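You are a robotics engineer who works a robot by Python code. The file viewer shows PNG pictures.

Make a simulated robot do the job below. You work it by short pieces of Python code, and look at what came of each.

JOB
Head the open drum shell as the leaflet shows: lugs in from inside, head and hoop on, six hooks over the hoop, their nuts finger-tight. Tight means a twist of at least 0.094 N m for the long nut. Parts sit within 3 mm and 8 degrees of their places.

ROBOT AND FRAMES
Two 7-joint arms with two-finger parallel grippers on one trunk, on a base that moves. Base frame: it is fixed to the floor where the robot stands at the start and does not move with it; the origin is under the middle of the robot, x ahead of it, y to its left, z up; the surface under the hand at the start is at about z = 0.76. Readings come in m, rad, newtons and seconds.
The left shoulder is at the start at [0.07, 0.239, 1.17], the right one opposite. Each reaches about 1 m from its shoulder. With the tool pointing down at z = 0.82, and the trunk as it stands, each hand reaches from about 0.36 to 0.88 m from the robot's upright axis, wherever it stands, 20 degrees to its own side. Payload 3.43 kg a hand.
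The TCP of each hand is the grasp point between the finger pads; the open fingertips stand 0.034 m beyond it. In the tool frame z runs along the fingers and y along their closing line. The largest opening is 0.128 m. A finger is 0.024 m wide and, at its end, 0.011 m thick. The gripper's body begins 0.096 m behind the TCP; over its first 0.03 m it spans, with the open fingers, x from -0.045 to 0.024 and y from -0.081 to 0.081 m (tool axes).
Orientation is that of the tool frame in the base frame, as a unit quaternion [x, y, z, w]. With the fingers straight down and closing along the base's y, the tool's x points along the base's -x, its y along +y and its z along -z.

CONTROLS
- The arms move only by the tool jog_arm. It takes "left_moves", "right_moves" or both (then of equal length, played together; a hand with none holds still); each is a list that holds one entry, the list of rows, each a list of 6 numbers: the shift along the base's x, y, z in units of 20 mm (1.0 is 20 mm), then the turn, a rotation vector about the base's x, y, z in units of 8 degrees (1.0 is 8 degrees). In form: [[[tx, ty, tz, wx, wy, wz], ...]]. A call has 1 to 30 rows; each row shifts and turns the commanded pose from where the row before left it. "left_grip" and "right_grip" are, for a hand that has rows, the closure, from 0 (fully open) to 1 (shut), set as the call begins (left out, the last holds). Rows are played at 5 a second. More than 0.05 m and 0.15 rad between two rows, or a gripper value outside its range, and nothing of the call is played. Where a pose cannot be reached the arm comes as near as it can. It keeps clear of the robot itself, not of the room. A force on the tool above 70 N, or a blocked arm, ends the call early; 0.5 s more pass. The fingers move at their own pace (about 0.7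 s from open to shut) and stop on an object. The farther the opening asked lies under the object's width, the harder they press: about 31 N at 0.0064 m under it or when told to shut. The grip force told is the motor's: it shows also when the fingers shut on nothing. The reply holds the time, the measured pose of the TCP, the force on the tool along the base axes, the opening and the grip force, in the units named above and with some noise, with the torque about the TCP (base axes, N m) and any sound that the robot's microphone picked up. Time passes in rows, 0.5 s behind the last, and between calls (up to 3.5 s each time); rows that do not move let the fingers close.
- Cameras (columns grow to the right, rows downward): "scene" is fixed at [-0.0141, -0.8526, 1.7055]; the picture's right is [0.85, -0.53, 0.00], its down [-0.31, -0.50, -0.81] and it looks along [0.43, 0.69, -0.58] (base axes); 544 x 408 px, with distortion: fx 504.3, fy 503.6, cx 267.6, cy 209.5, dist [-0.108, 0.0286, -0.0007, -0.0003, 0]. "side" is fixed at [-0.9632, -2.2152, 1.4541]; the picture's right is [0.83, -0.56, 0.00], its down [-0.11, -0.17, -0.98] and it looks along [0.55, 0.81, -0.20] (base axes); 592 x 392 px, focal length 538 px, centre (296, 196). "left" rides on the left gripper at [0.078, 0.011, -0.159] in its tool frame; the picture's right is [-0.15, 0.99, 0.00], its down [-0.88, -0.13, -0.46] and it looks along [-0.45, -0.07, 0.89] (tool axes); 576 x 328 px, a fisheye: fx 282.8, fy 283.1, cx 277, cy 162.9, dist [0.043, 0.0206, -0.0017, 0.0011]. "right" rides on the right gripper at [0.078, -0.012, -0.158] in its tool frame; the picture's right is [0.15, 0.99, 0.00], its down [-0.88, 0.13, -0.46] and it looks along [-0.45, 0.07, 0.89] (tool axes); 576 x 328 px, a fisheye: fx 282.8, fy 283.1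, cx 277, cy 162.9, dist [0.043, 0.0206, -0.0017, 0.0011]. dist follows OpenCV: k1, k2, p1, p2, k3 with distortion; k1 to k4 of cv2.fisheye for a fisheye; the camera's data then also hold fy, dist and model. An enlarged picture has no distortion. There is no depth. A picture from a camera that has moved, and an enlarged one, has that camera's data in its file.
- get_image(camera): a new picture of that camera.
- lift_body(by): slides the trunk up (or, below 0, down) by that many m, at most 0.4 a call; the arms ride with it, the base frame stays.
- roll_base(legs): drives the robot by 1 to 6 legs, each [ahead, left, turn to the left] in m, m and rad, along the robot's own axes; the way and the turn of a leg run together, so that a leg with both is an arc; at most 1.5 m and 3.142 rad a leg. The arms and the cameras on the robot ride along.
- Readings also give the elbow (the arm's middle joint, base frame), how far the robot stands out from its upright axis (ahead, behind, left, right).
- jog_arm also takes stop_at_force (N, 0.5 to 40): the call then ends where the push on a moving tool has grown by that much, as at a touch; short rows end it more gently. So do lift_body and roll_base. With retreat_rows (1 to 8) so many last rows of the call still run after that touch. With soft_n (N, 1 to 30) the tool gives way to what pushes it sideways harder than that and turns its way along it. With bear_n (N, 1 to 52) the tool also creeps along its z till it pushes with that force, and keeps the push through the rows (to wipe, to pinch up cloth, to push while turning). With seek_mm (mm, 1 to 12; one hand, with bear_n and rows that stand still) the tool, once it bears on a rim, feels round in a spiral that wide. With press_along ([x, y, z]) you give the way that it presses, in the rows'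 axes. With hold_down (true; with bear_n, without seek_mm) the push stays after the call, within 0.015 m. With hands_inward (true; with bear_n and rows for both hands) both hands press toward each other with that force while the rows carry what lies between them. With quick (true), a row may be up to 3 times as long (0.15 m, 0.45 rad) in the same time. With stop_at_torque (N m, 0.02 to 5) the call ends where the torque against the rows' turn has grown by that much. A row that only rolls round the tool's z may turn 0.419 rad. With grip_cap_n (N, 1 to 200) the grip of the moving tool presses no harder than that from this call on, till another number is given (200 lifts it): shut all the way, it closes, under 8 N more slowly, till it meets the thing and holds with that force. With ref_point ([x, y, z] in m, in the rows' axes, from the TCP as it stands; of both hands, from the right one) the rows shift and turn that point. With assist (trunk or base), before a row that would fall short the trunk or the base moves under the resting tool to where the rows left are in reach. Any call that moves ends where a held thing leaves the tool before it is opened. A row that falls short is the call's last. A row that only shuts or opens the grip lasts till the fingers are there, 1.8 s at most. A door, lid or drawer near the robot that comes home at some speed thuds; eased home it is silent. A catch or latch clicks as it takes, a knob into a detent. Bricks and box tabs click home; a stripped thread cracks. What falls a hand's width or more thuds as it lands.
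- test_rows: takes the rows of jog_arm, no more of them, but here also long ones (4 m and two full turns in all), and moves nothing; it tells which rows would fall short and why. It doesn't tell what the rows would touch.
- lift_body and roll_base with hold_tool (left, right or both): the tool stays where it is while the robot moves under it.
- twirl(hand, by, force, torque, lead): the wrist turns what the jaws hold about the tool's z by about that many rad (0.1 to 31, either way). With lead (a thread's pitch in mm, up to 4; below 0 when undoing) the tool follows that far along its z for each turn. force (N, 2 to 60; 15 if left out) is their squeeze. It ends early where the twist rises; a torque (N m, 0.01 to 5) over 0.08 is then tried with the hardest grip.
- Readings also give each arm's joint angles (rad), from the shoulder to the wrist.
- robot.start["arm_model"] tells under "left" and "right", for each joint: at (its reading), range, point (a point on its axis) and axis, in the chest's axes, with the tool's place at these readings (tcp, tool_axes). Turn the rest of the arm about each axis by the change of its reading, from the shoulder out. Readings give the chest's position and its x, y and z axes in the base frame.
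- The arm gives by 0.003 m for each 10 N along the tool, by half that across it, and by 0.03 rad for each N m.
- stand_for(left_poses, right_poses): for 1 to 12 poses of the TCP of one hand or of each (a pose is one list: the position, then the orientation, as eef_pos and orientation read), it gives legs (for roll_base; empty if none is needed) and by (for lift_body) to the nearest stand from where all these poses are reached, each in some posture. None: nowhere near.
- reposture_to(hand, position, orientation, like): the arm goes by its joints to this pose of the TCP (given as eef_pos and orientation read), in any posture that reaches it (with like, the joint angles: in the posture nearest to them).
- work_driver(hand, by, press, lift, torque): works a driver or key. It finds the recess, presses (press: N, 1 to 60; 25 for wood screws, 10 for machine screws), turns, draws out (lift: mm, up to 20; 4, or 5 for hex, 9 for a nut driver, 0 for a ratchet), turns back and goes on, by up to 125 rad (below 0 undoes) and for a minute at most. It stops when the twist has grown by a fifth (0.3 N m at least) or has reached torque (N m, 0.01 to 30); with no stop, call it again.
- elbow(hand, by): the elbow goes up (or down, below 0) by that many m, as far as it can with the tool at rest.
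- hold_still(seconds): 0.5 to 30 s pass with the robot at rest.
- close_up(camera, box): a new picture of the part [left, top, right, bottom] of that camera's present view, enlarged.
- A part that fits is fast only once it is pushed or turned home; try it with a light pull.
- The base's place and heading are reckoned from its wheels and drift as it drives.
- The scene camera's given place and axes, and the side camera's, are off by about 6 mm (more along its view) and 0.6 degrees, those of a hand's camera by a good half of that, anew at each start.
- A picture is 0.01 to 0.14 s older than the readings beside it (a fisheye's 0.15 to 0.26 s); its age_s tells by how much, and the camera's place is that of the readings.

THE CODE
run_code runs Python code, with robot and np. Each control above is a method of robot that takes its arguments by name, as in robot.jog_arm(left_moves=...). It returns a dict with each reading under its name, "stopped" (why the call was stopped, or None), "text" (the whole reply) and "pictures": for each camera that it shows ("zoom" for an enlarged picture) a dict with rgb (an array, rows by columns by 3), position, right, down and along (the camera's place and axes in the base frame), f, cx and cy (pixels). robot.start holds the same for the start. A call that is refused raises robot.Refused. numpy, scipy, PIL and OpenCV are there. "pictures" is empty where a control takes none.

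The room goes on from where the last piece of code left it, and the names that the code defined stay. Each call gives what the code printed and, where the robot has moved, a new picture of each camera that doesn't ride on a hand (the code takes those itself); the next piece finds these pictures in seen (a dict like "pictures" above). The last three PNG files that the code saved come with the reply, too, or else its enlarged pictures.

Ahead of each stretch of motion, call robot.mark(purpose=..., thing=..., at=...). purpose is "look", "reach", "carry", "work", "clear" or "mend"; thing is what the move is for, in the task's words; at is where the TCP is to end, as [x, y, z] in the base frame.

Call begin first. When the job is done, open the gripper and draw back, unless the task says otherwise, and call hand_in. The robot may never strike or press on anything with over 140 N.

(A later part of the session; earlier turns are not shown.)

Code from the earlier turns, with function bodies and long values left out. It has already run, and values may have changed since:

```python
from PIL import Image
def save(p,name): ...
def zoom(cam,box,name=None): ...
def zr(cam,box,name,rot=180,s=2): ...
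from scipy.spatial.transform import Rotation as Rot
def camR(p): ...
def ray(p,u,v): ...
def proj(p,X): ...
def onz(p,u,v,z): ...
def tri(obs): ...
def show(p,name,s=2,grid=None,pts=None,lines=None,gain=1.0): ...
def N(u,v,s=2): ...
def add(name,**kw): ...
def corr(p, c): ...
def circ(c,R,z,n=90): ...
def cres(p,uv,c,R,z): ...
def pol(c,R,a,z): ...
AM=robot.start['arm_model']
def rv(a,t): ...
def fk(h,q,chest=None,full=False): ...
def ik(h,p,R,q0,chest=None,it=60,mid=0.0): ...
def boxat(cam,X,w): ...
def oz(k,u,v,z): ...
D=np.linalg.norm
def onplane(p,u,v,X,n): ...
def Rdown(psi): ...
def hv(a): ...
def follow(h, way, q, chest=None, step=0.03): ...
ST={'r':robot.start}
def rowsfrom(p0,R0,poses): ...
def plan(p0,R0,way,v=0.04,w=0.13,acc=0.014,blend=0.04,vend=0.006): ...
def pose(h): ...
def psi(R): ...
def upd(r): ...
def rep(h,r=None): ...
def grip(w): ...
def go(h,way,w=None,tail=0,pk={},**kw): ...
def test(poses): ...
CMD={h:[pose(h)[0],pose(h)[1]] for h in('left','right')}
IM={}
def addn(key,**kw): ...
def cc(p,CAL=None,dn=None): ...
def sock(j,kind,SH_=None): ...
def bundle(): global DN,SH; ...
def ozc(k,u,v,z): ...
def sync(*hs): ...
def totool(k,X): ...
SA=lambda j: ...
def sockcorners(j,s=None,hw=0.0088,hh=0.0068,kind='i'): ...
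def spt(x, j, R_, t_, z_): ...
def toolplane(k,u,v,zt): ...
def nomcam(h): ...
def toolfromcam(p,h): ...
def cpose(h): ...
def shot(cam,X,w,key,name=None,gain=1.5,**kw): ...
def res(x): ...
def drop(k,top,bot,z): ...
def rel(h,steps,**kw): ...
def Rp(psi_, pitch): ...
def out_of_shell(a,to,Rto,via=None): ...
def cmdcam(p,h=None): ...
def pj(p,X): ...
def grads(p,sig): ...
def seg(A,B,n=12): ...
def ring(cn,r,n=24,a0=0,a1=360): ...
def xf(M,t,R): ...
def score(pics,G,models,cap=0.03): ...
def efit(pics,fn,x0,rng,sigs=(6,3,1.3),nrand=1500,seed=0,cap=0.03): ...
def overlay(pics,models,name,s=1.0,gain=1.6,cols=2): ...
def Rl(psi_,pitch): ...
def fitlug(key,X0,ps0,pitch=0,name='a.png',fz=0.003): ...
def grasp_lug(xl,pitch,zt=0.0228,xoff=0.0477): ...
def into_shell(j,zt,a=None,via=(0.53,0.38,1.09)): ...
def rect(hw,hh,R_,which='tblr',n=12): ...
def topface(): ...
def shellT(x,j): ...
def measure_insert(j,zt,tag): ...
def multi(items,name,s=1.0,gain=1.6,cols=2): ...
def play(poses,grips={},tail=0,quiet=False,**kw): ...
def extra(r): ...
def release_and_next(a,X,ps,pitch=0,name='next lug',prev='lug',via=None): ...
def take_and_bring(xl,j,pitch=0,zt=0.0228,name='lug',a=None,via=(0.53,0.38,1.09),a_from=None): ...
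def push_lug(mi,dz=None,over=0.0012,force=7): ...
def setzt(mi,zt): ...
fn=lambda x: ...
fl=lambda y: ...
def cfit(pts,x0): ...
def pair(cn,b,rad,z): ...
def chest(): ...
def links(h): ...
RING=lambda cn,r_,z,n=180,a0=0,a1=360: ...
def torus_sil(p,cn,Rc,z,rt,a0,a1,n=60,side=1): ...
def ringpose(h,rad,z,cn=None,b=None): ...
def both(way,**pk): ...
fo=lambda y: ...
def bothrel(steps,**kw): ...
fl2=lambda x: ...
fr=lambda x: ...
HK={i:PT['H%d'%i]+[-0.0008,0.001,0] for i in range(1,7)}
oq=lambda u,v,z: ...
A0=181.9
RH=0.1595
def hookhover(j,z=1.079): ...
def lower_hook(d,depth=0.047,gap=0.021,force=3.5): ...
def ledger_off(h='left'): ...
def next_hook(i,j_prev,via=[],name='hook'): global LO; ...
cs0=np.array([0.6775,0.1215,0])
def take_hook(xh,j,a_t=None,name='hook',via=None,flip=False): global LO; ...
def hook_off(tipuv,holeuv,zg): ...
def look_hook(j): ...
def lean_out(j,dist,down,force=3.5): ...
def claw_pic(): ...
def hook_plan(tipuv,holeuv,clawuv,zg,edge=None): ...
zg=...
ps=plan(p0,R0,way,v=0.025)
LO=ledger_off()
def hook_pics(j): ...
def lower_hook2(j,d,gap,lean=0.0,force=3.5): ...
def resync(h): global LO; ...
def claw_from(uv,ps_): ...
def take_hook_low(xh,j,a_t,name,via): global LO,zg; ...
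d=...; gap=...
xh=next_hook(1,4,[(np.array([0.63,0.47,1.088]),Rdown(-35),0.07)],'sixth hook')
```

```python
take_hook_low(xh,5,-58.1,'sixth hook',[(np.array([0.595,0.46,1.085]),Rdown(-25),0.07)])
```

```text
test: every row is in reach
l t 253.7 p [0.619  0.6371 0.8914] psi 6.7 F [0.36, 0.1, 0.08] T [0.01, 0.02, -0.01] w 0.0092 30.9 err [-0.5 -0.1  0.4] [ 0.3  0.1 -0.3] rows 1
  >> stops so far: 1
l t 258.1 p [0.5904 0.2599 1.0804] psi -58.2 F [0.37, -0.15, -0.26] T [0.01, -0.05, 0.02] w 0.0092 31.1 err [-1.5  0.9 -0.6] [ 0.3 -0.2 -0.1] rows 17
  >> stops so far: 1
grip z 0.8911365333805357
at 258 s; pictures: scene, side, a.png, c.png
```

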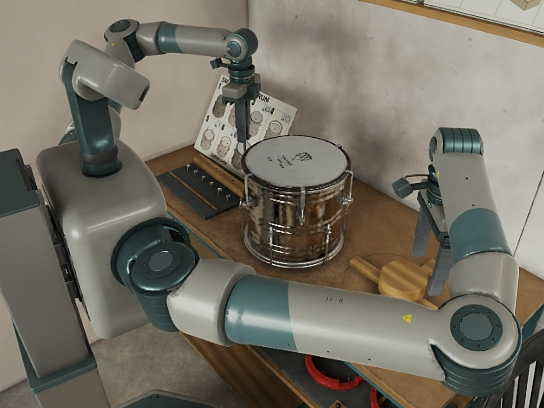

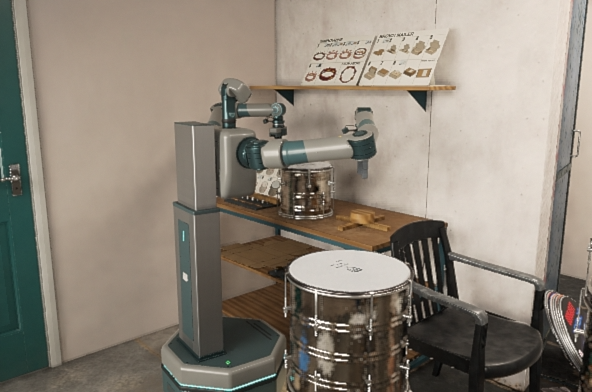

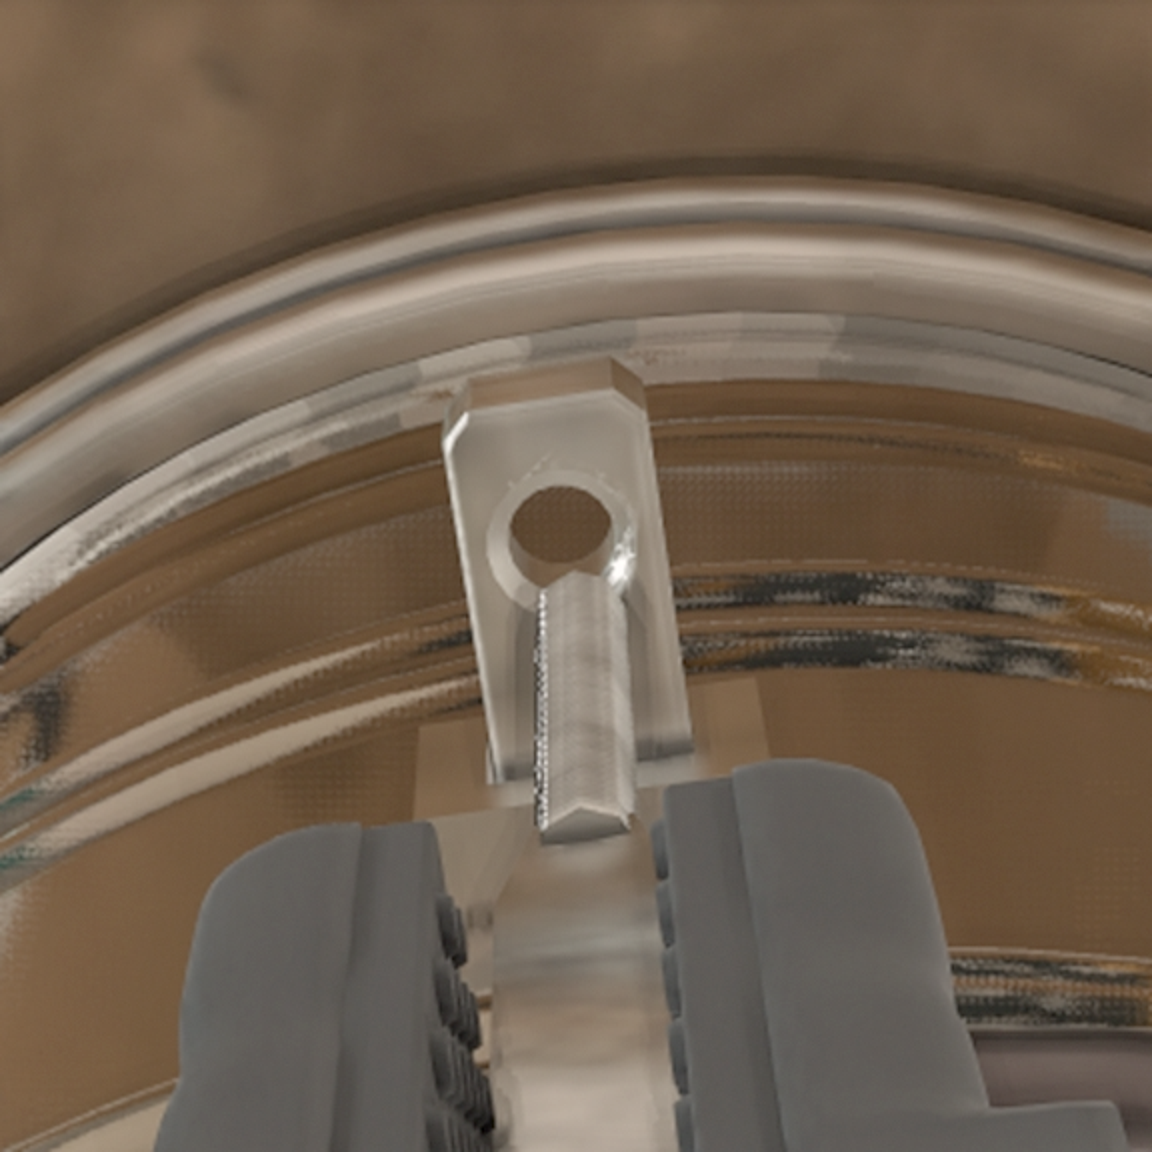

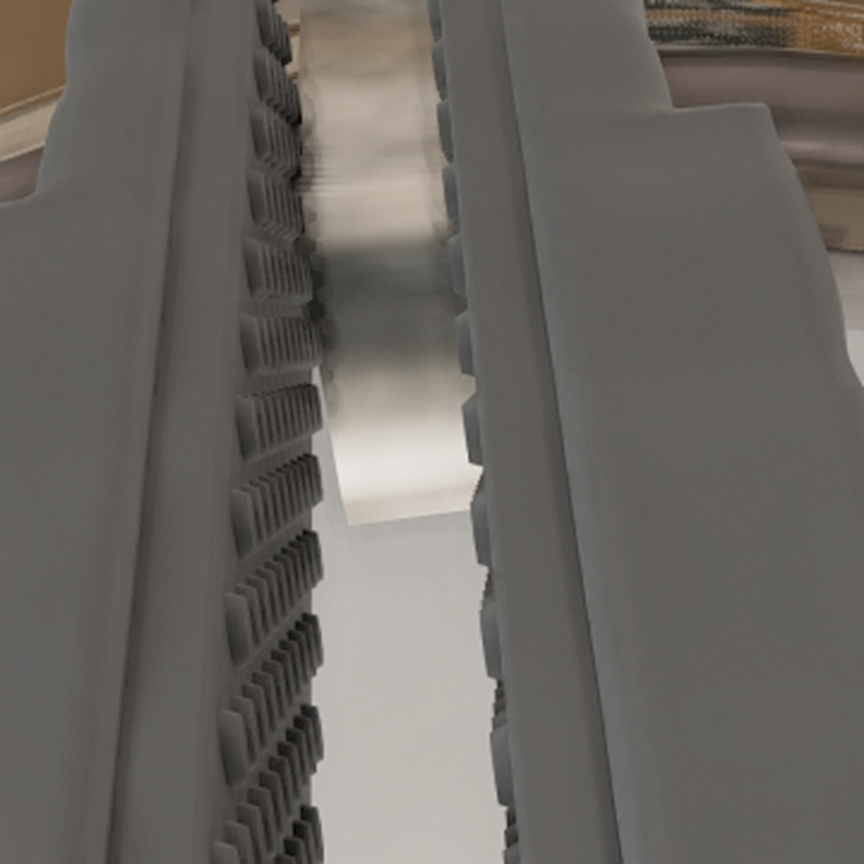

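```python
d,gap,sep=hook_plan((581,610),(561,545),(411,518),zg,[('head',(845,251),1.025),('hoop in',(830,168),1.0222),('hoop out',(820,55),1.0188)]);print(d,gap)
lower_hook2(5,d,gap,0.0006)
```

```text
tip [ -3.994    0.4754 120.6365] hole [ -3.3323  -0.6259 135.0404]
claw end [-25.5062  -1.1702  19.0365] separation 21.512226711507584
head R 137.8189998191167
hoop in R 143.07868005215613
hoop out R 150.47272678694145
[-0.0013 -0.      0.    ] 0.014403827335837116
l t 260.7 p [0.5889 0.2598 1.0424] psi -58.2 F [0.9, 0.4, 0.3] T [-0.05, 0.0, -0.01] w 0.0092 31.0 err [-1.3  0.2  0.3] [ 0.6  0.  -0.1] rows 12
  >> stops so far: 1
sank 0.038000000000000034 expected z 1.0431365333805358
at 261 s; pictures: scene, side, a.png
```

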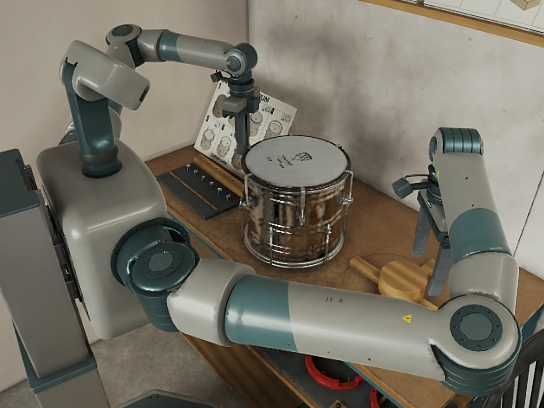

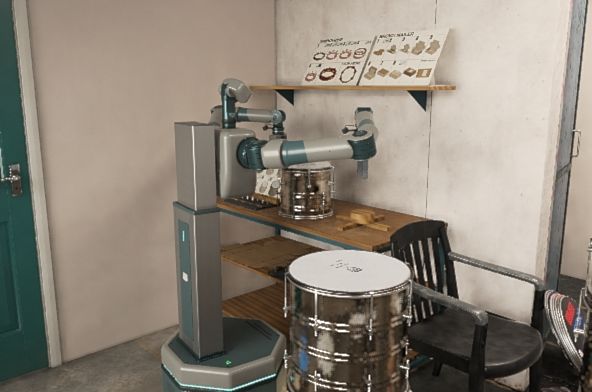

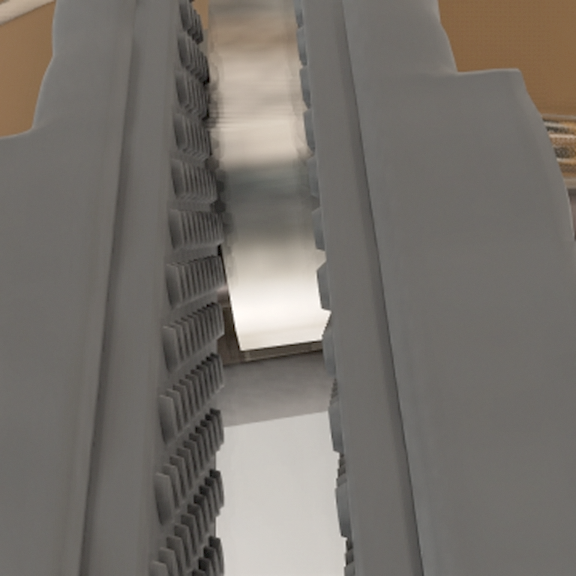

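```python
def RB(h,pitch=0):
    z=hv(h)*np.cos(np.radians(pitch))-np.array([0,0,1.])*np.sin(np.radians(pitch));y=hv(h-90);return np.c_[np.cross(y,z),y,z]
NZ=0.027
def bpose(ax,h,z): return (np.r_[(np.array(ax)-hv(h)*NZ)[:2],z],RB(h))
ax=cs0+hv(242)*RH
print(ST['r']['right_joint angles'],CMD['right'][0])
way=[(np.array([0.55,-0.2,0.98]),RB(62,45)),bpose(ax+hv(242)*0.05,62,0.9)]+[bpose(ax,h,0.905) for h in(62,42,22,2,22,42,62,82,102,122,102,82,62,42,22,2)]
print(robot.test_rows(right_moves=[rowsfrom(*CMD['right'],way)])['text'])
# posture search with my own model
def best_path(h,poses,ch,seeds=40):
    rg=np.array(AM[h]['range']);rs=np.random.RandomState(1);out=[]
    for s in range(seeds):
        q=rs.uniform(rg[:,0]*0.8+0.1,rg[:,1]*0.8);qs=[];ok=True
        for i,(p_,R_) in enumerate(poses):
            q,e=ik(h,p_,R_,q,ch,it=60 if i==0 else 30,mid=0.15)
            if e>0.002: ok=False;break
            qs.append(q.copy())
        if ok:
            qs=np.array(qs);out.append((np.min(np.minimum(qs-rg[:,0],rg[:,1]-qs)),np.abs(np.diff(qs,axis=0)).max(),qs))
    return sorted(out,key=lambda t:-t[0])
sw=[bpose(ax,h,0.91) for h in range(2,123,15)]
for dz in(0,0.12,0.22):
    ch=(chest()[0]+[0,0,dz],np.eye(3));o=best_path('right',sw,ch,16);print('dz',dz,len(o))
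    seen_=set()
    for m_,st,qs in o:
        k=tuple(np.sign(qs[4,[2,4,5]]))
        if k in seen_: continue
        seen_.add(k);print(round(m_,2),round(st,2));print(qs[[0,4,8]].round(2),[fk('right',q,ch,True)[2][3].round(2) for q in qs[[0,4,8]]])
```

```text
[1.777, 1.011, -1.419, 1.916, -1.353, 1.836, -1.679] [ 0.62 -0.4   1.08]
right hand would fall short: row 5, 6, 7, 17, 18 (row 5: the arm would meet the robot's body; short by 0.004 m and 0.157 rad; another posture of the arm reaches the last pose; with assist the robot looks for a place from which the rows are in reach)
dz 0 9
0.18 0.66
[[ 0.33  0.14 -1.28  2.18  2.05  1.47  1.03]
 [ 0.87  0.77 -1.53  2.18  2.27  0.35  1.79]
 [ 0.74  0.3  -0.71  1.32  2.23 -1.56  1.75]] [array([ 0.3 , -0.33,  0.76]), array([ 0.4 , -0.58,  0.96]), array([ 0.45, -0.41,  0.87])]
0.18 0.42
[[-0.14 -0.13 -0.83  2.18 -1.16 -0.85 -2.42]
 [ 0.69  0.75 -1.3   2.18 -0.51 -0.24 -1.78]
 [ 0.97  0.45 -1.21  1.32 -0.52  1.34 -1.64]] [array([ 0.12, -0.22,  0.75]), array([ 0.37, -0.57,  0.91]), array([ 0.49, -0.46,  0.95])]
dz 0.12 11
0.46 0.49
[[ 0.01  0.11 -1.04  1.91 -1.35 -1.05 -1.87]
 [ 0.27  0.58 -0.93  1.91 -1.15  0.13 -1.43]
 [ 0.78  0.3  -1.04  1.01 -0.75  1.55 -1.78]] [array([ 0.18, -0.32,  0.86]), array([ 0.27, -0.52,  0.93]), array([ 0.46, -0.4 ,  1.  ])]
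0.34 0.52
[[-0.06  0.06 -0.95  1.91  1.75  0.94  1.25]
 [ 0.25  0.57 -0.9   1.91  1.92 -0.16  1.77]
 [ 0.68  0.22 -0.73  1.01  2.14 -1.67  1.47]] [array([ 0.15, -0.3 ,  0.86]), array([ 0.26, -0.51,  0.93]), array([ 0.44, -0.37,  0.97])]
0.14 0.68
[[ 0.54  0.22 -1.66  1.91 -1.05 -1.67 -1.62]
 [ 0.59  0.7  -1.4   1.91 -1.75 -0.24 -0.66]
 [ 1.31  0.23 -2.36  1.01 -2.72 -1.44  0.72]] [array([ 0.37, -0.37,  0.92]), array([ 0.35, -0.55,  1.  ]), array([ 0.55, -0.38,  1.16])]
dz 0.22 6
0.14 0.53
[[ 0.51  0.19 -1.76  1.61 -1.08 -1.63 -1.35]
 [ 0.71  0.6  -1.74  1.62 -1.96 -0.57 -0.39]
 [ 1.03  0.06 -2.37  0.45 -2.73 -1.69  0.73]] [array([ 0.36, -0.35,  1.01]), array([ 0.39, -0.52,  1.1 ]), array([ 0.51, -0.31,  1.15])]
at 261 s; pictures: scene, side
```

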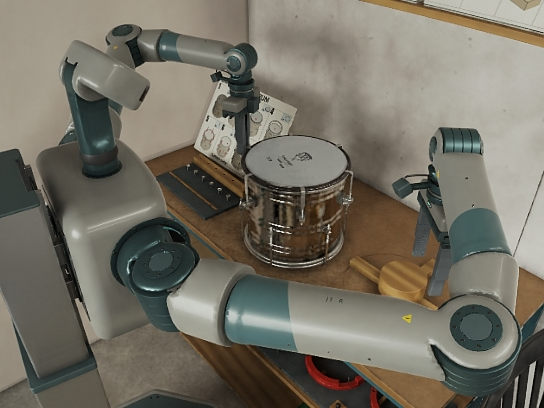

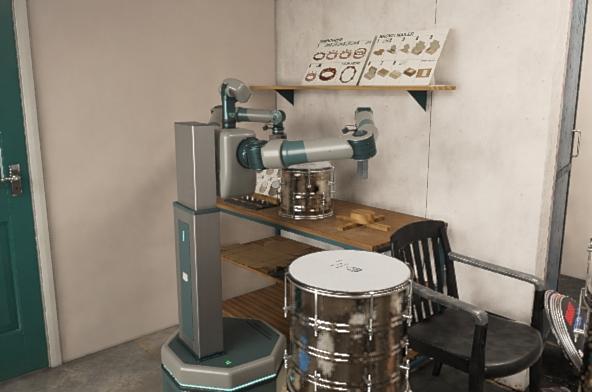

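```python
bp=np.array([0.0815,-0.0568,0])
def emu(poses,dx,dy,dth,dz):
    Rz=rv([0,0,1],-np.radians(dth));return [(bp+Rz@(np.array(p)-bp-[dx,dy,dz]),Rz@R) for p,R in poses]
def sweep_way(ax,a):
    h0=a-180
    return [(ax+hv(a)*0.18+[0,0,1.0],RB(h0,45)),bpose(ax+hv(a)*0.06,h0,0.9)]+[bpose(ax,h0+t,0.905) for t in(0,-35,-68,-35,0,35,68,35,0,-35,-68,-35,0,35,68,0,-68)]
for dx,dy,dth,dz in [(0,0,0,0.1),(0,0,0,0.2),(0,0,0,-0.1),(-0.06,0,0,0),(-0.06,0,0,0.1),(0,-0.1,0,0),(0,-0.1,0,0.1),(0,-0.1,0,0.2),(-0.04,-0.1,0,0),(-0.04,-0.1,0,0.1),(0,-0.1,20,0),(0,-0.1,20,0.1),(0,-0.1,20,0.2),(-0.05,-0.05,20,0),(-0.05,-0.05,20,0.1),(0,-0.15,30,0.1),(0,-0.15,30,0.2)]:
    t_=robot.test_rows(right_moves=[rowsfrom(*CMD['right'],emu(sweep_way(ax,242),dx,dy,dth,dz))])['text']
    print((dx,dy,dth,dz),t_[:170].replace('right hand would fall short: ',''))
```

```text
(0, 0, 0, 0.1) row 1, 5, 6 (row 1: joint 4 at its end (1 is at the shoulder); short by 0.009 m and 0.052 rad; another posture of the arm reaches the last po
(0, 0, 0, 0.2) row 5 (row 5: the arm would meet the robot's body; short by 0.011 m and 0.419 rad; another posture of the arm reaches the last pose; with ass
(0, 0, 0, -0.1) row 1, 2, 3, 4, 5, 6, 7, 12, 13, 14, 19 (row 1: joint 4 at its end (1 is at the shoulder); short by 0.005 m and 0.035 rad; another posture of
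(-0.06, 0, 0, 0) row 4, 5, 6, 12, 13, 14, 19 (row 4: the arm would meet the robot's body; short by 0.002 m and 0.052 rad; another posture of the arm reaches t
(-0.06, 0, 0, 0.1) row 5, 6 (row 5: the arm would meet the robot's body; short by 0.014 m and 0.524 rad; another posture of the arm reaches the last pose; with 
(0, -0.1, 0, 0) row 1, 2, 4, 5, 6, 7, 12, 13, 14, 15, 19 (row 1: joint 4 at its end (1 is at the shoulder); short by 0.023 m and 0.105 rad; another posture o
(0, -0.1, 0, 0.1) row 4, 5, 6 (row 4: the arm would meet the robot's body; short by 0.004 m and 0.14 rad; another posture of the arm reaches the last pose; wit
(0, -0.1, 0, 0.2) row 9, 17 (row 9: the arm is stretched; short by 0.004 m and 0.122 rad; another posture of the arm reaches the last pose; with assist the rob
(-0.04, -0.1, 0, 0) row 4, 5, 6, 7, 12, 13, 14, 15, 19 (row 4: the arm would meet the robot's body; short by 0.006 m and 0.244 rad; another posture of the arm re
(-0.04, -0.1, 0, 0.1) row 4, 5, 6 (row 4: the arm would meet the robot's body; short by 0.004 m and 0.122 rad; another posture of the arm reaches the last pose; wi
(0, -0.1, 20, 0) row 1, 2, 3, 4, 5, 6, 7 (row 1: joint 4 at its end (1 is at the shoulder); short by 0.063 m and 0.524 rad; another posture of the arm reaches
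(0, -0.1, 20, 0.1) row 1, 2, 4, 5, 6 (row 1: joint 4 at its end (1 is at the shoulder); short by 0.078 m and 0.541 rad; another posture of the arm reaches the l
(0, -0.1, 20, 0.2) row 1, 2, 5 (row 1: joint 4 at its end (1 is at the shoulder); short by 0.068 m and 0.384 rad; another posture of the arm reaches the last po
(-0.05, -0.05, 20, 0) row 1, 2, 4, 5, 6, 12, 13, 14, 19 (row 1: joint 4 at its end (1 is at the shoulder); short by 0.027 m and 0.297 rad; another posture of the a
(-0.05, -0.05, 20, 0.1) row 1, 2, 4, 5, 6 (row 1: joint 4 at its end (1 is at the shoulder); short by 0.032 m and 0.262 rad; another posture of the arm reaches the l
(0, -0.15, 30, 0.1) row 1, 2, 3, 4, 5, 6, 7 (row 1: joint 4 at its end (1 is at the shoulder); short by 0.093 m and 0.716 rad; another posture of the arm reaches
(0, -0.15, 30, 0.2) row 1, 2 (row 1: joint 4 at its end (1 is at the shoulder); short by 0.102 m and 0.628 rad; another posture of the arm reaches the last pose;
at 261 s; pictures: scene, side
```

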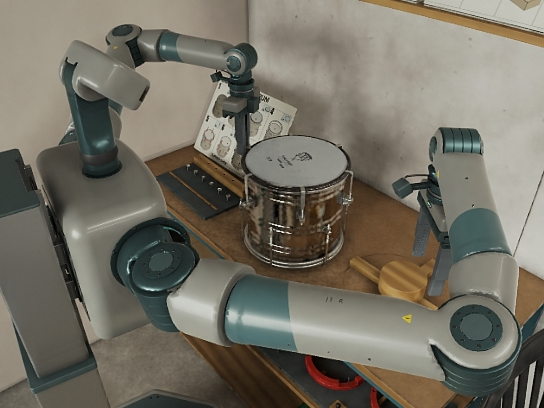

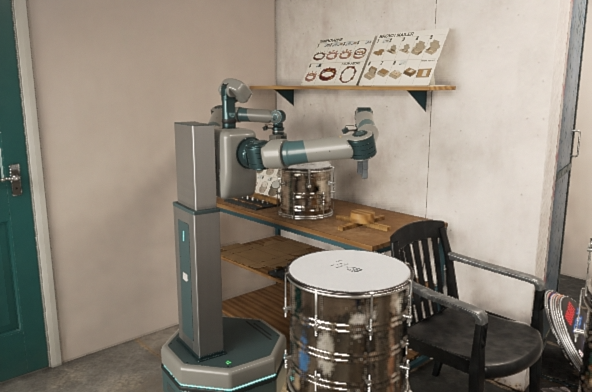

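```python
import inspect
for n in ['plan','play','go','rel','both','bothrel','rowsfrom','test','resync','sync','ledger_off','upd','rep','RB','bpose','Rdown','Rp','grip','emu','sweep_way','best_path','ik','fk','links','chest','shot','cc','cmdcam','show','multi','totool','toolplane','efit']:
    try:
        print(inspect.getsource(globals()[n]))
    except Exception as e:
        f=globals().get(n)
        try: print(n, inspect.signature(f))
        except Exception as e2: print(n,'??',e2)
print(ST['r']['text'])
p=robot.get_image(camera='scene')['pictures']['scene']
from PIL import Image
Image.fromarray(p['rgb']).resize((1088,816),Image.LANCZOS).save('scene_now.png')
```

```text
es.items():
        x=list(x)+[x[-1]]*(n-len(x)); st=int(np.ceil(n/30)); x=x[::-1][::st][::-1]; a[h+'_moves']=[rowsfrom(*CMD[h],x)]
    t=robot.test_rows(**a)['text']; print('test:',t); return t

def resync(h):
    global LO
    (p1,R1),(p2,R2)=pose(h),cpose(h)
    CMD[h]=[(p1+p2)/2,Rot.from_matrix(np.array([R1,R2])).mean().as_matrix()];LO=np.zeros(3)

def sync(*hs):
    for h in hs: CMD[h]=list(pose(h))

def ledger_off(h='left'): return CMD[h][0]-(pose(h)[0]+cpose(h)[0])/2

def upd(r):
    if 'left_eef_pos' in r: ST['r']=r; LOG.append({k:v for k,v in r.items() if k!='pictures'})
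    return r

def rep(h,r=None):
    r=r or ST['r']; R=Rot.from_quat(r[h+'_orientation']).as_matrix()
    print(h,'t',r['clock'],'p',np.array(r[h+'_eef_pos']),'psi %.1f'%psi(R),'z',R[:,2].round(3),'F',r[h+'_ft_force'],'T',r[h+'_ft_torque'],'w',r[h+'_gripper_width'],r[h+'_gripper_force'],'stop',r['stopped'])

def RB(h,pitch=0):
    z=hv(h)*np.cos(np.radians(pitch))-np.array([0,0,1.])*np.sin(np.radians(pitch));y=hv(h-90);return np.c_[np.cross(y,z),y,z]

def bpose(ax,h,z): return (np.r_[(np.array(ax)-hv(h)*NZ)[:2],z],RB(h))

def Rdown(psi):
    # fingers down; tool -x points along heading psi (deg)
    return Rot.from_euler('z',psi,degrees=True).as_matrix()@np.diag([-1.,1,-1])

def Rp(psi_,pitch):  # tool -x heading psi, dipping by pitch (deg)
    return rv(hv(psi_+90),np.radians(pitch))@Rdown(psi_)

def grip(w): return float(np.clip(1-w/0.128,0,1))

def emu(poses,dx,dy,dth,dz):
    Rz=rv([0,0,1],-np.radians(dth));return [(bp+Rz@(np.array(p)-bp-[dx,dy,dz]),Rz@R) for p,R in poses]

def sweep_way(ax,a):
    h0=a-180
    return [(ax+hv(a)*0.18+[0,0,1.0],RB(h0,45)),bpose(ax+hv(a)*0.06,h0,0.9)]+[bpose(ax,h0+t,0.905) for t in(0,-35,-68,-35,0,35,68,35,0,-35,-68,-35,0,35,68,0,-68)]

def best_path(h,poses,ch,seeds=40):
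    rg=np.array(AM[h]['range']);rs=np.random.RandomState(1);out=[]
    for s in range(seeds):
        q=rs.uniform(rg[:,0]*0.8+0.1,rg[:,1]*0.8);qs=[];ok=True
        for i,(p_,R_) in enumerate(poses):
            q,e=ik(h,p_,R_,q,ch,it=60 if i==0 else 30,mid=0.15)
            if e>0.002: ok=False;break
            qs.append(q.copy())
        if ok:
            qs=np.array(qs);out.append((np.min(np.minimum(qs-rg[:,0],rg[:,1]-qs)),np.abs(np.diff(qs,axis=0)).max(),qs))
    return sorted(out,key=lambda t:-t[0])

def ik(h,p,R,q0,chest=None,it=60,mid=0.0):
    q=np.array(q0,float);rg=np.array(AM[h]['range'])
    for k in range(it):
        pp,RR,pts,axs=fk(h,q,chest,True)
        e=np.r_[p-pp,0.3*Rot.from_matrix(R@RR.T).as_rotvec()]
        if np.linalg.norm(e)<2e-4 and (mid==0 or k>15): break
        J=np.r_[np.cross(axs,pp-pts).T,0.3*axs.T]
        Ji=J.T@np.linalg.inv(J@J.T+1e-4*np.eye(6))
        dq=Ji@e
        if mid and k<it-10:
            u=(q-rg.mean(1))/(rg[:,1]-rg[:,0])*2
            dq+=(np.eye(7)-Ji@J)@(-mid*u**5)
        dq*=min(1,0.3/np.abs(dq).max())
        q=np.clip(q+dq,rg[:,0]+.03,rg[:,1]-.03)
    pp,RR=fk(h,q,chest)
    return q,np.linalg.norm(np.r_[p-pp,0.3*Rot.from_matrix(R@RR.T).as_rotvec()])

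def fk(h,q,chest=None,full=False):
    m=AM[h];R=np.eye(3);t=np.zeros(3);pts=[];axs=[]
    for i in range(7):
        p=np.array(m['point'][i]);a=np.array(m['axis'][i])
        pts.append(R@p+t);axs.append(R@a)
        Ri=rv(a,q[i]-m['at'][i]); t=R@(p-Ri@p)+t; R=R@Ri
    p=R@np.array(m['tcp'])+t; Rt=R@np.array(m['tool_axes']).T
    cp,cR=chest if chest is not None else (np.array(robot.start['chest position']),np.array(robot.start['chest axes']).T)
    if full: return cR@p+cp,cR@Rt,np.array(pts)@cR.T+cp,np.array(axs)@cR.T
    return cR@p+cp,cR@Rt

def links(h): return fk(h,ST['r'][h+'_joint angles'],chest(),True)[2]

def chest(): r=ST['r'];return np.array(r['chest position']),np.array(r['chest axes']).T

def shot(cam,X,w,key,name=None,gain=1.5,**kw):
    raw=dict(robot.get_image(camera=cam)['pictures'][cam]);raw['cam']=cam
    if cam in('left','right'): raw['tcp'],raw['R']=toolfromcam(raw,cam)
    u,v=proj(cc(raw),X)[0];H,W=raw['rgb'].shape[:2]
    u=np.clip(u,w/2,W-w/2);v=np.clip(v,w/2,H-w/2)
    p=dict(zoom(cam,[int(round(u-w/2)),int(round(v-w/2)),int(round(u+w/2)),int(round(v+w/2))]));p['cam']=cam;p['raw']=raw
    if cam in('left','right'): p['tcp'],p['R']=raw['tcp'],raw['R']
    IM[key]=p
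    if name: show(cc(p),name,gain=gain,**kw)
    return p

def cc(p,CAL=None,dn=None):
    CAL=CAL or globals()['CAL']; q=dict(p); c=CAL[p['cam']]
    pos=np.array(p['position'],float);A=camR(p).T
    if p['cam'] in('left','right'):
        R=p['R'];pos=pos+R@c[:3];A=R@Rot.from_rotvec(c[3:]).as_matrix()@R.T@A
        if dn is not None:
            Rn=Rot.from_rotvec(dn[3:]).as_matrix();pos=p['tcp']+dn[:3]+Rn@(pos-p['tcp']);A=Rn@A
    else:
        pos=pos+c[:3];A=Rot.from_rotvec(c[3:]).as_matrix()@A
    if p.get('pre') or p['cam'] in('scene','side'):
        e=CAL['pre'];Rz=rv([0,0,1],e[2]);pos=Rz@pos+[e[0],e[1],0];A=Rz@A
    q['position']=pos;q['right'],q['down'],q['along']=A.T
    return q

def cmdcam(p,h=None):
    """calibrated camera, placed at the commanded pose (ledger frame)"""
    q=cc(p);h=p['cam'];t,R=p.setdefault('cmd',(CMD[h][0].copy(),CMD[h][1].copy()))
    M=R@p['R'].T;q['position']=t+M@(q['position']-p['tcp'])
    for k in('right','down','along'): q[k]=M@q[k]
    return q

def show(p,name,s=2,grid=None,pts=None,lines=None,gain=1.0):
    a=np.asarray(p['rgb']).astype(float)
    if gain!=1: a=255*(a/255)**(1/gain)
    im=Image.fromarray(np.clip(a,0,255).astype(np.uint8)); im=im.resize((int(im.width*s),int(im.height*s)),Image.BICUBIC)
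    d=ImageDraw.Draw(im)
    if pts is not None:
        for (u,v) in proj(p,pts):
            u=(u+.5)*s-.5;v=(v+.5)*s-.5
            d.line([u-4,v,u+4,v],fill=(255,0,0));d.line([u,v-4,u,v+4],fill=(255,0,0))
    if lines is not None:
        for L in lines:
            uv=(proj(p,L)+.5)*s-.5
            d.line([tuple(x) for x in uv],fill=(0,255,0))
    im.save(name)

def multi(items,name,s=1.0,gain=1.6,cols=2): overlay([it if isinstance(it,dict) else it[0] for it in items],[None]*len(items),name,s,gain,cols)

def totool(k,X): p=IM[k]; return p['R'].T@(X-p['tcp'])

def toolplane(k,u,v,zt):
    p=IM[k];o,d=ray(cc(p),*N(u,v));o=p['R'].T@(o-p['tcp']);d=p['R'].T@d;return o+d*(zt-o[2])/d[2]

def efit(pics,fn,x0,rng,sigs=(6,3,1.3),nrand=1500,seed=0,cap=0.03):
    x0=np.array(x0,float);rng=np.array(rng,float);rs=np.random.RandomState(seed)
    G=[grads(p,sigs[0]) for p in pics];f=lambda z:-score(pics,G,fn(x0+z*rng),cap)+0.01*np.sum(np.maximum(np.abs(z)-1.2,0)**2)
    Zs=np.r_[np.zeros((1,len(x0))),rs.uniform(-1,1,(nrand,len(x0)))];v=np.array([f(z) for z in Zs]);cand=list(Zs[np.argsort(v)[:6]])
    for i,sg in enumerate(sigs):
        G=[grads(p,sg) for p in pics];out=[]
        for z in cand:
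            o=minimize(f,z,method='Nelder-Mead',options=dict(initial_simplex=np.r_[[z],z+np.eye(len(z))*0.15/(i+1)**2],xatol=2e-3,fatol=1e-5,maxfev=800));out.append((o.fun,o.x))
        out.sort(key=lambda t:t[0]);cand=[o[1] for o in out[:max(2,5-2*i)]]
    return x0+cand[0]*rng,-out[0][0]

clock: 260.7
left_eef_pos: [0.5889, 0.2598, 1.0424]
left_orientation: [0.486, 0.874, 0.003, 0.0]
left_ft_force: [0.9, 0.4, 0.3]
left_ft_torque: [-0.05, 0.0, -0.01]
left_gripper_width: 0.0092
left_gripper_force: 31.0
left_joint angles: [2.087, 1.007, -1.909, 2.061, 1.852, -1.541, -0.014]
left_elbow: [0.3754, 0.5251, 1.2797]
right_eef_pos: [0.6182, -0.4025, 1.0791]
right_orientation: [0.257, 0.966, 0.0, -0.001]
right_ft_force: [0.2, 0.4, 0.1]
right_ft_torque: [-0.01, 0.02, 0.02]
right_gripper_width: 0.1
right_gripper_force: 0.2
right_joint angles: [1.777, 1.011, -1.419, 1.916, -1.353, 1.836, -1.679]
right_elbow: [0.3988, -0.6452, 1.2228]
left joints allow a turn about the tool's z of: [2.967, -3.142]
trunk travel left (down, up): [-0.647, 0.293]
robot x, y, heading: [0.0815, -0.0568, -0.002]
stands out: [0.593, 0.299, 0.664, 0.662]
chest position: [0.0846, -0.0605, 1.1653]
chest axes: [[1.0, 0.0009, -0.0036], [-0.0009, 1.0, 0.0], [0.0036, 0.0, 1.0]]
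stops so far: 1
at 261 s; pictures: scene_now.png
```

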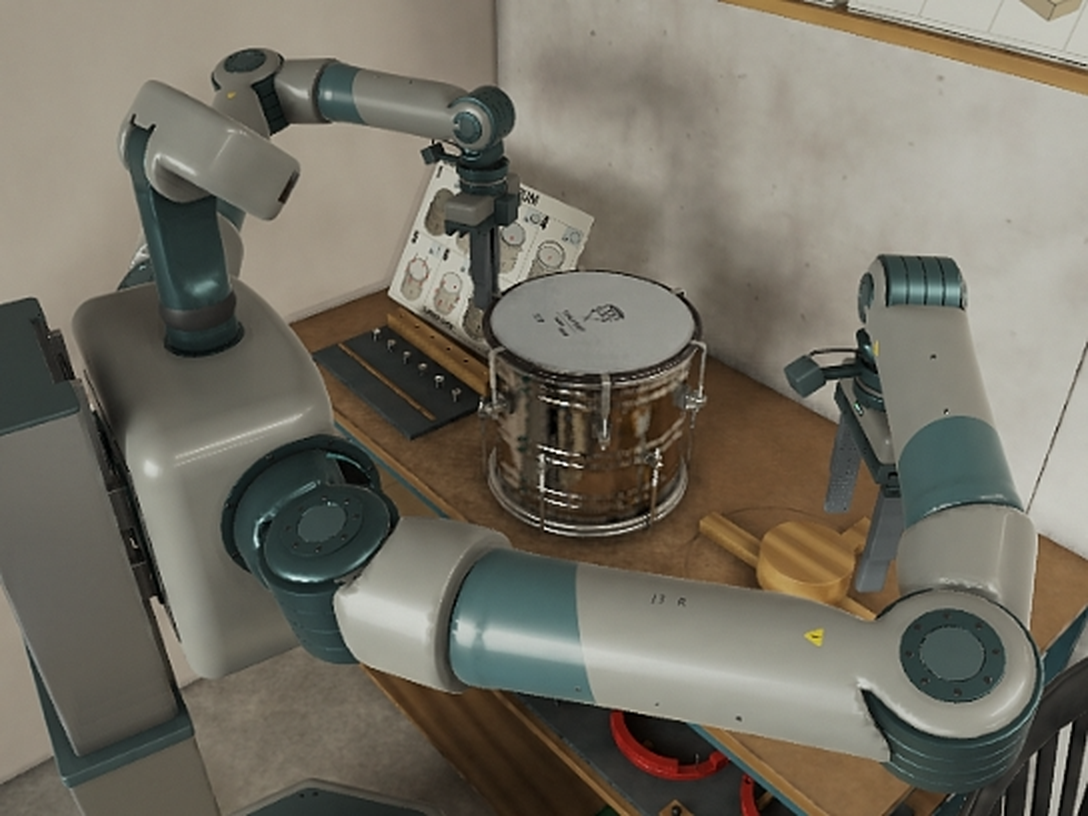

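```python
p0,R0=CMD['left']
print(p0,psi(R0),ledger_off('left'))
N6=np.array([0.597,0.383,0.789])
robot.mark(purpose='clear',thing='hook 6',at=[float(p0[0]),float(p0[1]),1.09])
way=[(np.r_[p0[:2]+hv(122)*0.002,1.10],R0,0.025),(np.r_[0.595,0.375,1.08],Rdown(-35),0.05),(np.r_[N6[:2],0.985],Rdown(-23),0.03),(np.r_[N6[:2],0.845],Rdown(-23))]
ps=plan(p0,R0,way)
test({'left':ps})
k=next(i for i,(p,R) in enumerate(ps) if p[2]>1.085)
print(len(ps),k)
print([k for k in robot.test_rows(left_moves=[rowsfrom(p0,R0,ps[:5])]).keys()])
```

```text
[0.5902 0.2596 1.0421] -58.1 [ 0.0001  0.0002 -0.0002]
Traceback (most recent call last):
  File "code102", line 5, in <module>
    way=[(np.r_[p0[:2]+hv(122)*0.002,1.10],R0,0.025),(np.r_[0.595,0.375,1.08],Rdown(-35),0.05),(np.r_[N6[:2],0.985],Rdown(-23),0.03),(np.r_[N6[:2],0.845],Rdown(-23))]
                ~~~~~~^~~~~~~~~~~~~~
ValueError: operands could not be broadcast together with shapes (2,) (3,)
at 261 s; pictures: none, as the robot has not moved
```

```python
way=[(np.r_[(p0+hv(122)*0.002)[:2],1.10],R0,0.025),(np.r_[0.595,0.375,1.08],Rdown(-35),0.05),(np.r_[N6[:2],0.985],Rdown(-23),0.03),(np.r_[N6[:2],0.845],Rdown(-23))]
ps=plan(p0,R0,way)
test({'left':ps})
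print(len(ps)); 
for p,R in ps: print(p.round(3),round(psi(R)))
print(robot.test_rows(left_moves=[rowsfrom(p0,R0,ps[:5])]))
```

```text
test: every row is in reach
13
[0.59  0.26  1.056] -58
[0.59  0.261 1.082] -58
[0.591 0.289 1.095] -52
[0.592 0.324 1.089] -45
[0.594 0.356 1.078] -38
[0.596 0.376 1.05 ] -32
[0.596 0.381 1.013] -27
[0.597 0.383 0.975] -23
[0.597 0.383 0.937] -23
[0.597 0.383 0.901] -23
[0.597 0.383 0.874] -23
[0.597 0.383 0.855] -23
[0.597 0.383 0.845] -23
{'stopped': None, 'text': 'every row is in reach', 'every row is in reach': '', 'pictures': {}}
at 261 s; pictures: scene, side
```

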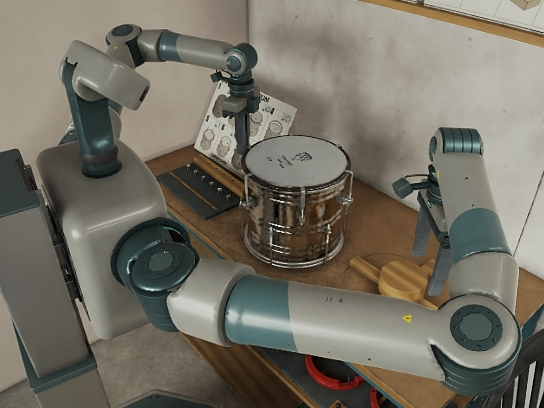

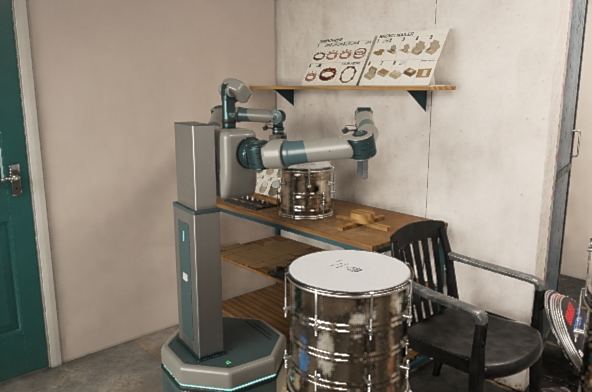

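```python
way=[(np.r_[(p0+hv(122)*0.002)[:2],1.105],R0,0.02),(np.r_[0.595,0.375,1.085],Rdown(-35),0.05),(np.r_[N6[:2],0.985],Rdown(-23),0.03),(np.r_[N6[:2],0.845],Rdown(-23))]
ps=plan(p0,R0,way)
robot.mark(purpose='clear',thing='hook 6',at=[float(p0[0]),float(p0[1]),1.09])
play({'left':[(p0,R0)]*2},{'left':grip(0.028)},quiet=True)
robot.mark(purpose='reach',thing='long nut 1',at=[0.597,0.383,0.817])
play({'left':ps})
shot('left',np.array([0.597,0.383,0.79]),96,'nut0','l.png')
show(cc(IM['nut0']['raw']),'a.png',s=2,gain=1.4)
shot('scene',np.array([0.593,0.257,0.98]),90,'sc0','z.png')
```

```text
l t 264.7 p [0.5954 0.3833 0.8446] psi -23.3 F [-0.2, -0.3, 0.1] T [-0.03, 0.02, 0.03] w 0.0283 0.1 err [-1.6  0.3 -0.4] [ 0.   0.1 -0.3] rows 13
  >> stops so far: 1
at 265 s; pictures: scene, side, l.png, a.png, z.png
```

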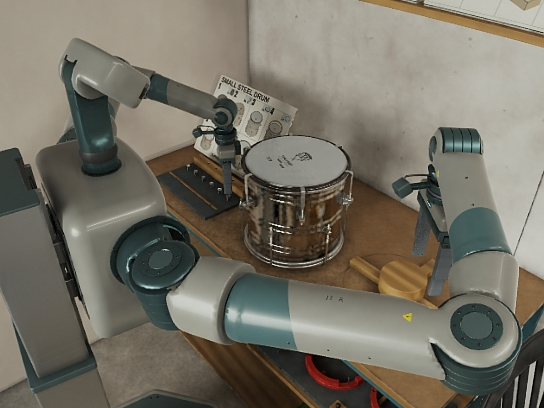

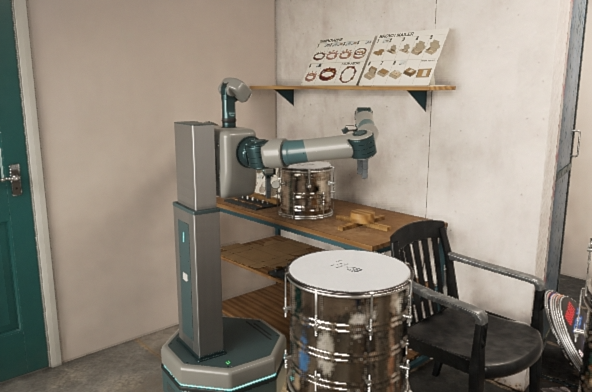

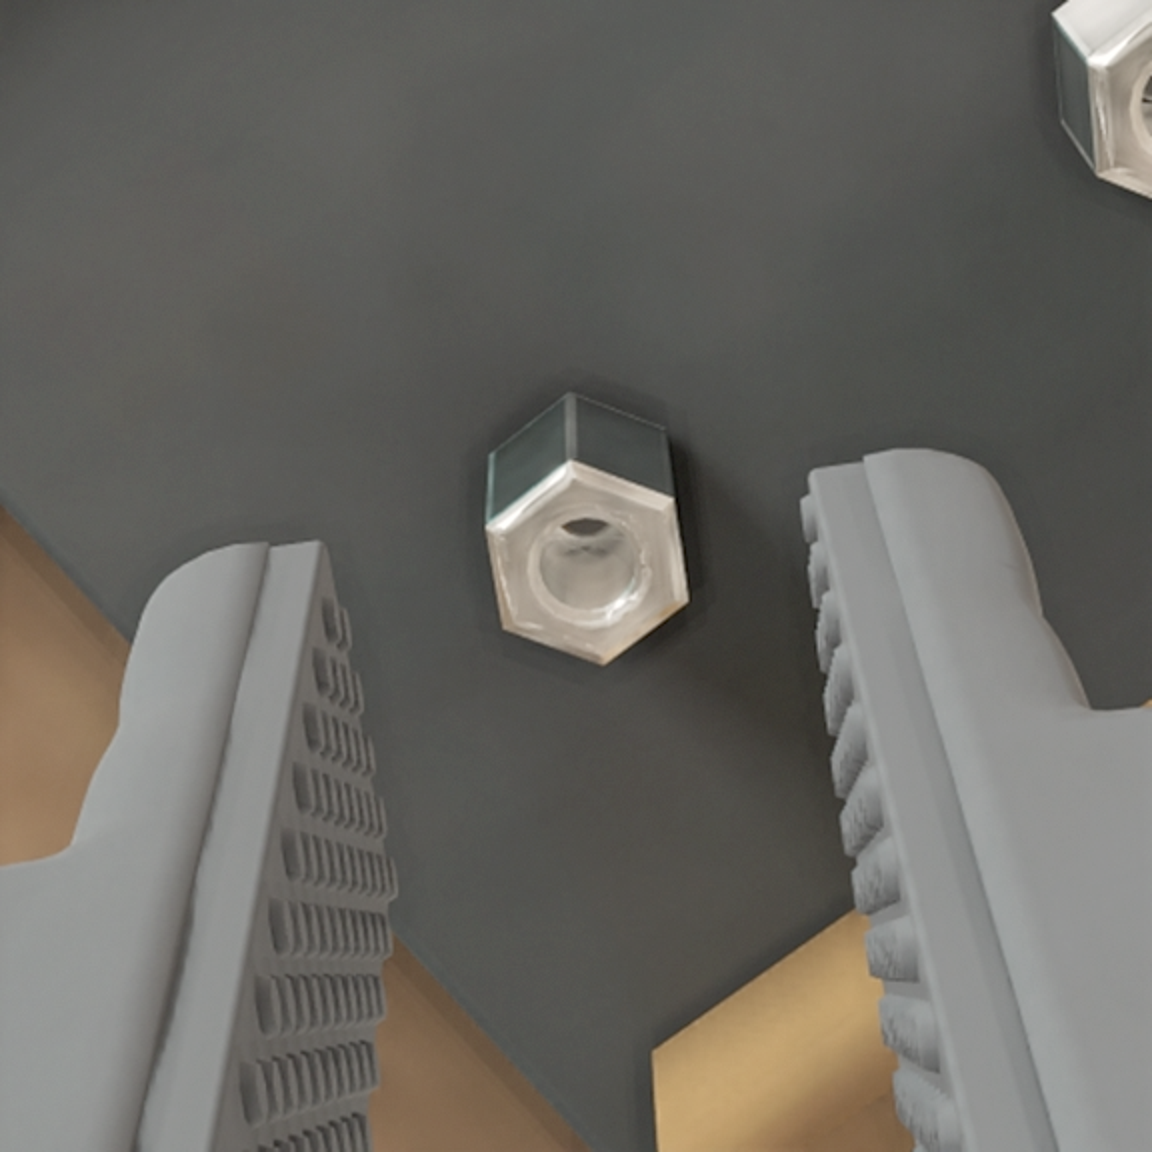

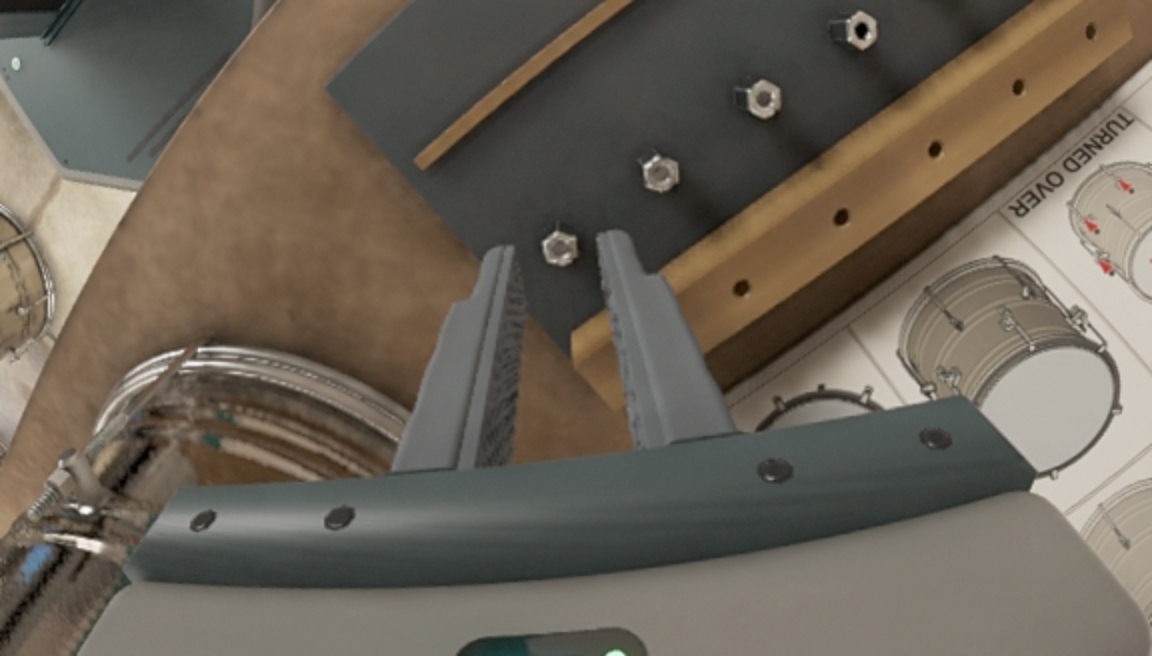

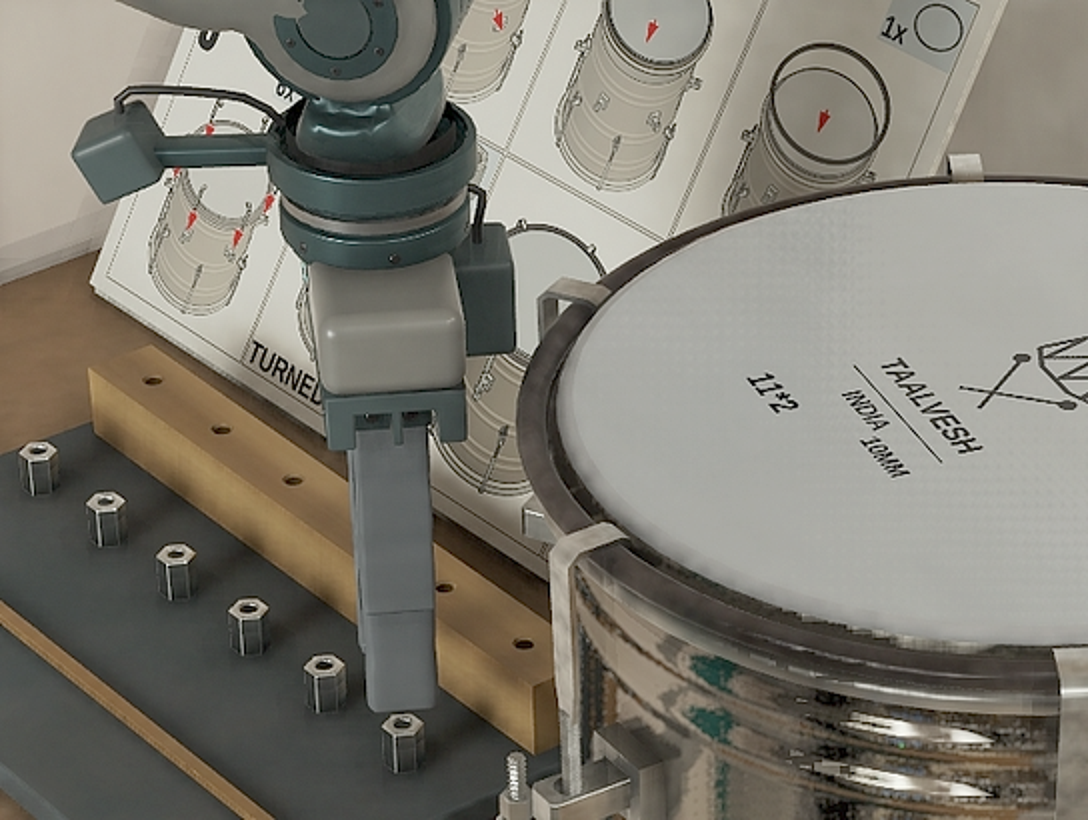

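```python
from scipy.optimize import least_squares
def toolcam(key):
    p=IM[key];q=cc(p);R=p['R'];q=dict(q);q['position']=R.T@(q['position']-p['tcp'])
    for k in('right','down','along'): q[k]=R.T@q[k]
    return q
top=np.array([(570,462),(673,498),(689,601),(604,665),(503,630),(486,527)],float);bot={0:(570,393),1:(665,429),5:(490,454)}
q=toolcam('nut0')
def hexc(c,r,a): return np.array([[c[0]+r*np.cos(a+k*np.pi/3),c[1]+r*np.sin(a+k*np.pi/3),c[2]] for k in range(6)])
for AF in(0.0125,0.013,0.0135):
    def f(x):
        T=hexc(x[:3],AF/np.sqrt(3),x[3]);B=T+[0,0,x[4]]
        return np.r_[(proj(q,T)-np.array([N(*t) for t in top])).ravel(),(proj(q,B[list(bot)])-np.array([N(*t) for t in bot.values()])).ravel()]
    o=least_squares(f,[0,0,0.055,0,0.018]);print(AF,(o.x*[1e3,1e3,1e3,57.3,1e3]).round(2),np.abs(o.fun).max().round(2),'top z',CMD['left'][0][2]-o.x[2])
for zt in(0.055,0.056,0.057): print(zt,np.mean([toolplane('nut0',*t,zt) for t in top],0)*1000, D(toolplane('nut0',*top[0],zt)-toolplane('nut0',*top[3],zt)))
# fingertips
print('tips',toolplane('nut0',322,541,0.034)*1000,toolplane('nut0',810,468,0.034)*1000)
print(ledger_off('left'),q['position'])
```

```text
0.0125 [ 2.06  0.12 50.29 -0.53 15.7 ] 0.67 top z 0.7947132505892162
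0.013 [-0.83 -0.19 58.6  -0.53 16.33] 0.67 top z 0.786400591559254
0.0135 [-3.73 -0.5  66.91 -0.53 16.96] 0.67 top z 0.7780879326968557
0.055 [ 0.4182 -0.0493 55.    ] 0.014694980925328987
0.056 [ 0.0697 -0.0868 56.    ] 0.014764124104626327
0.057 [-0.2788 -0.1244 57.    ] 0.014833267283923706
tips [ 11.6397 -15.0848  34.    ] [11.8123 14.9189 34.    ]
[ 0.001  -0.0007  0.0007] [ 0.0745  0.0079 -0.1575]
at 265 s; pictures: none, as the robot has not moved
```

```python
rel('left',[(0,0,-0.010),(0,0,-0.020),(0,0,-0.0265),(0,0,-0.0287)],quiet=True)
play({'left':[tuple(CMD['left'])]},{'left':1.0})
shot('left',pose('left')[0]-[0,0,0.034],96,'nut1','l.png')
shot('scene',np.array([0.597,0.383,0.79]),68,'sc0','z.png')
```

```text
l t 266.4 p [0.5962 0.3832 0.8161] psi -23.3 F [0.01, 0.3, 0.19] T [0.04, -0.03, -0.04] w 0.012 30.8 err [-0.8  0.2 -0.2] [ 0.   0.1 -0.3] rows 1
  >> stops so far: 1
at 266 s; pictures: scene, side, l.png, z.png
```

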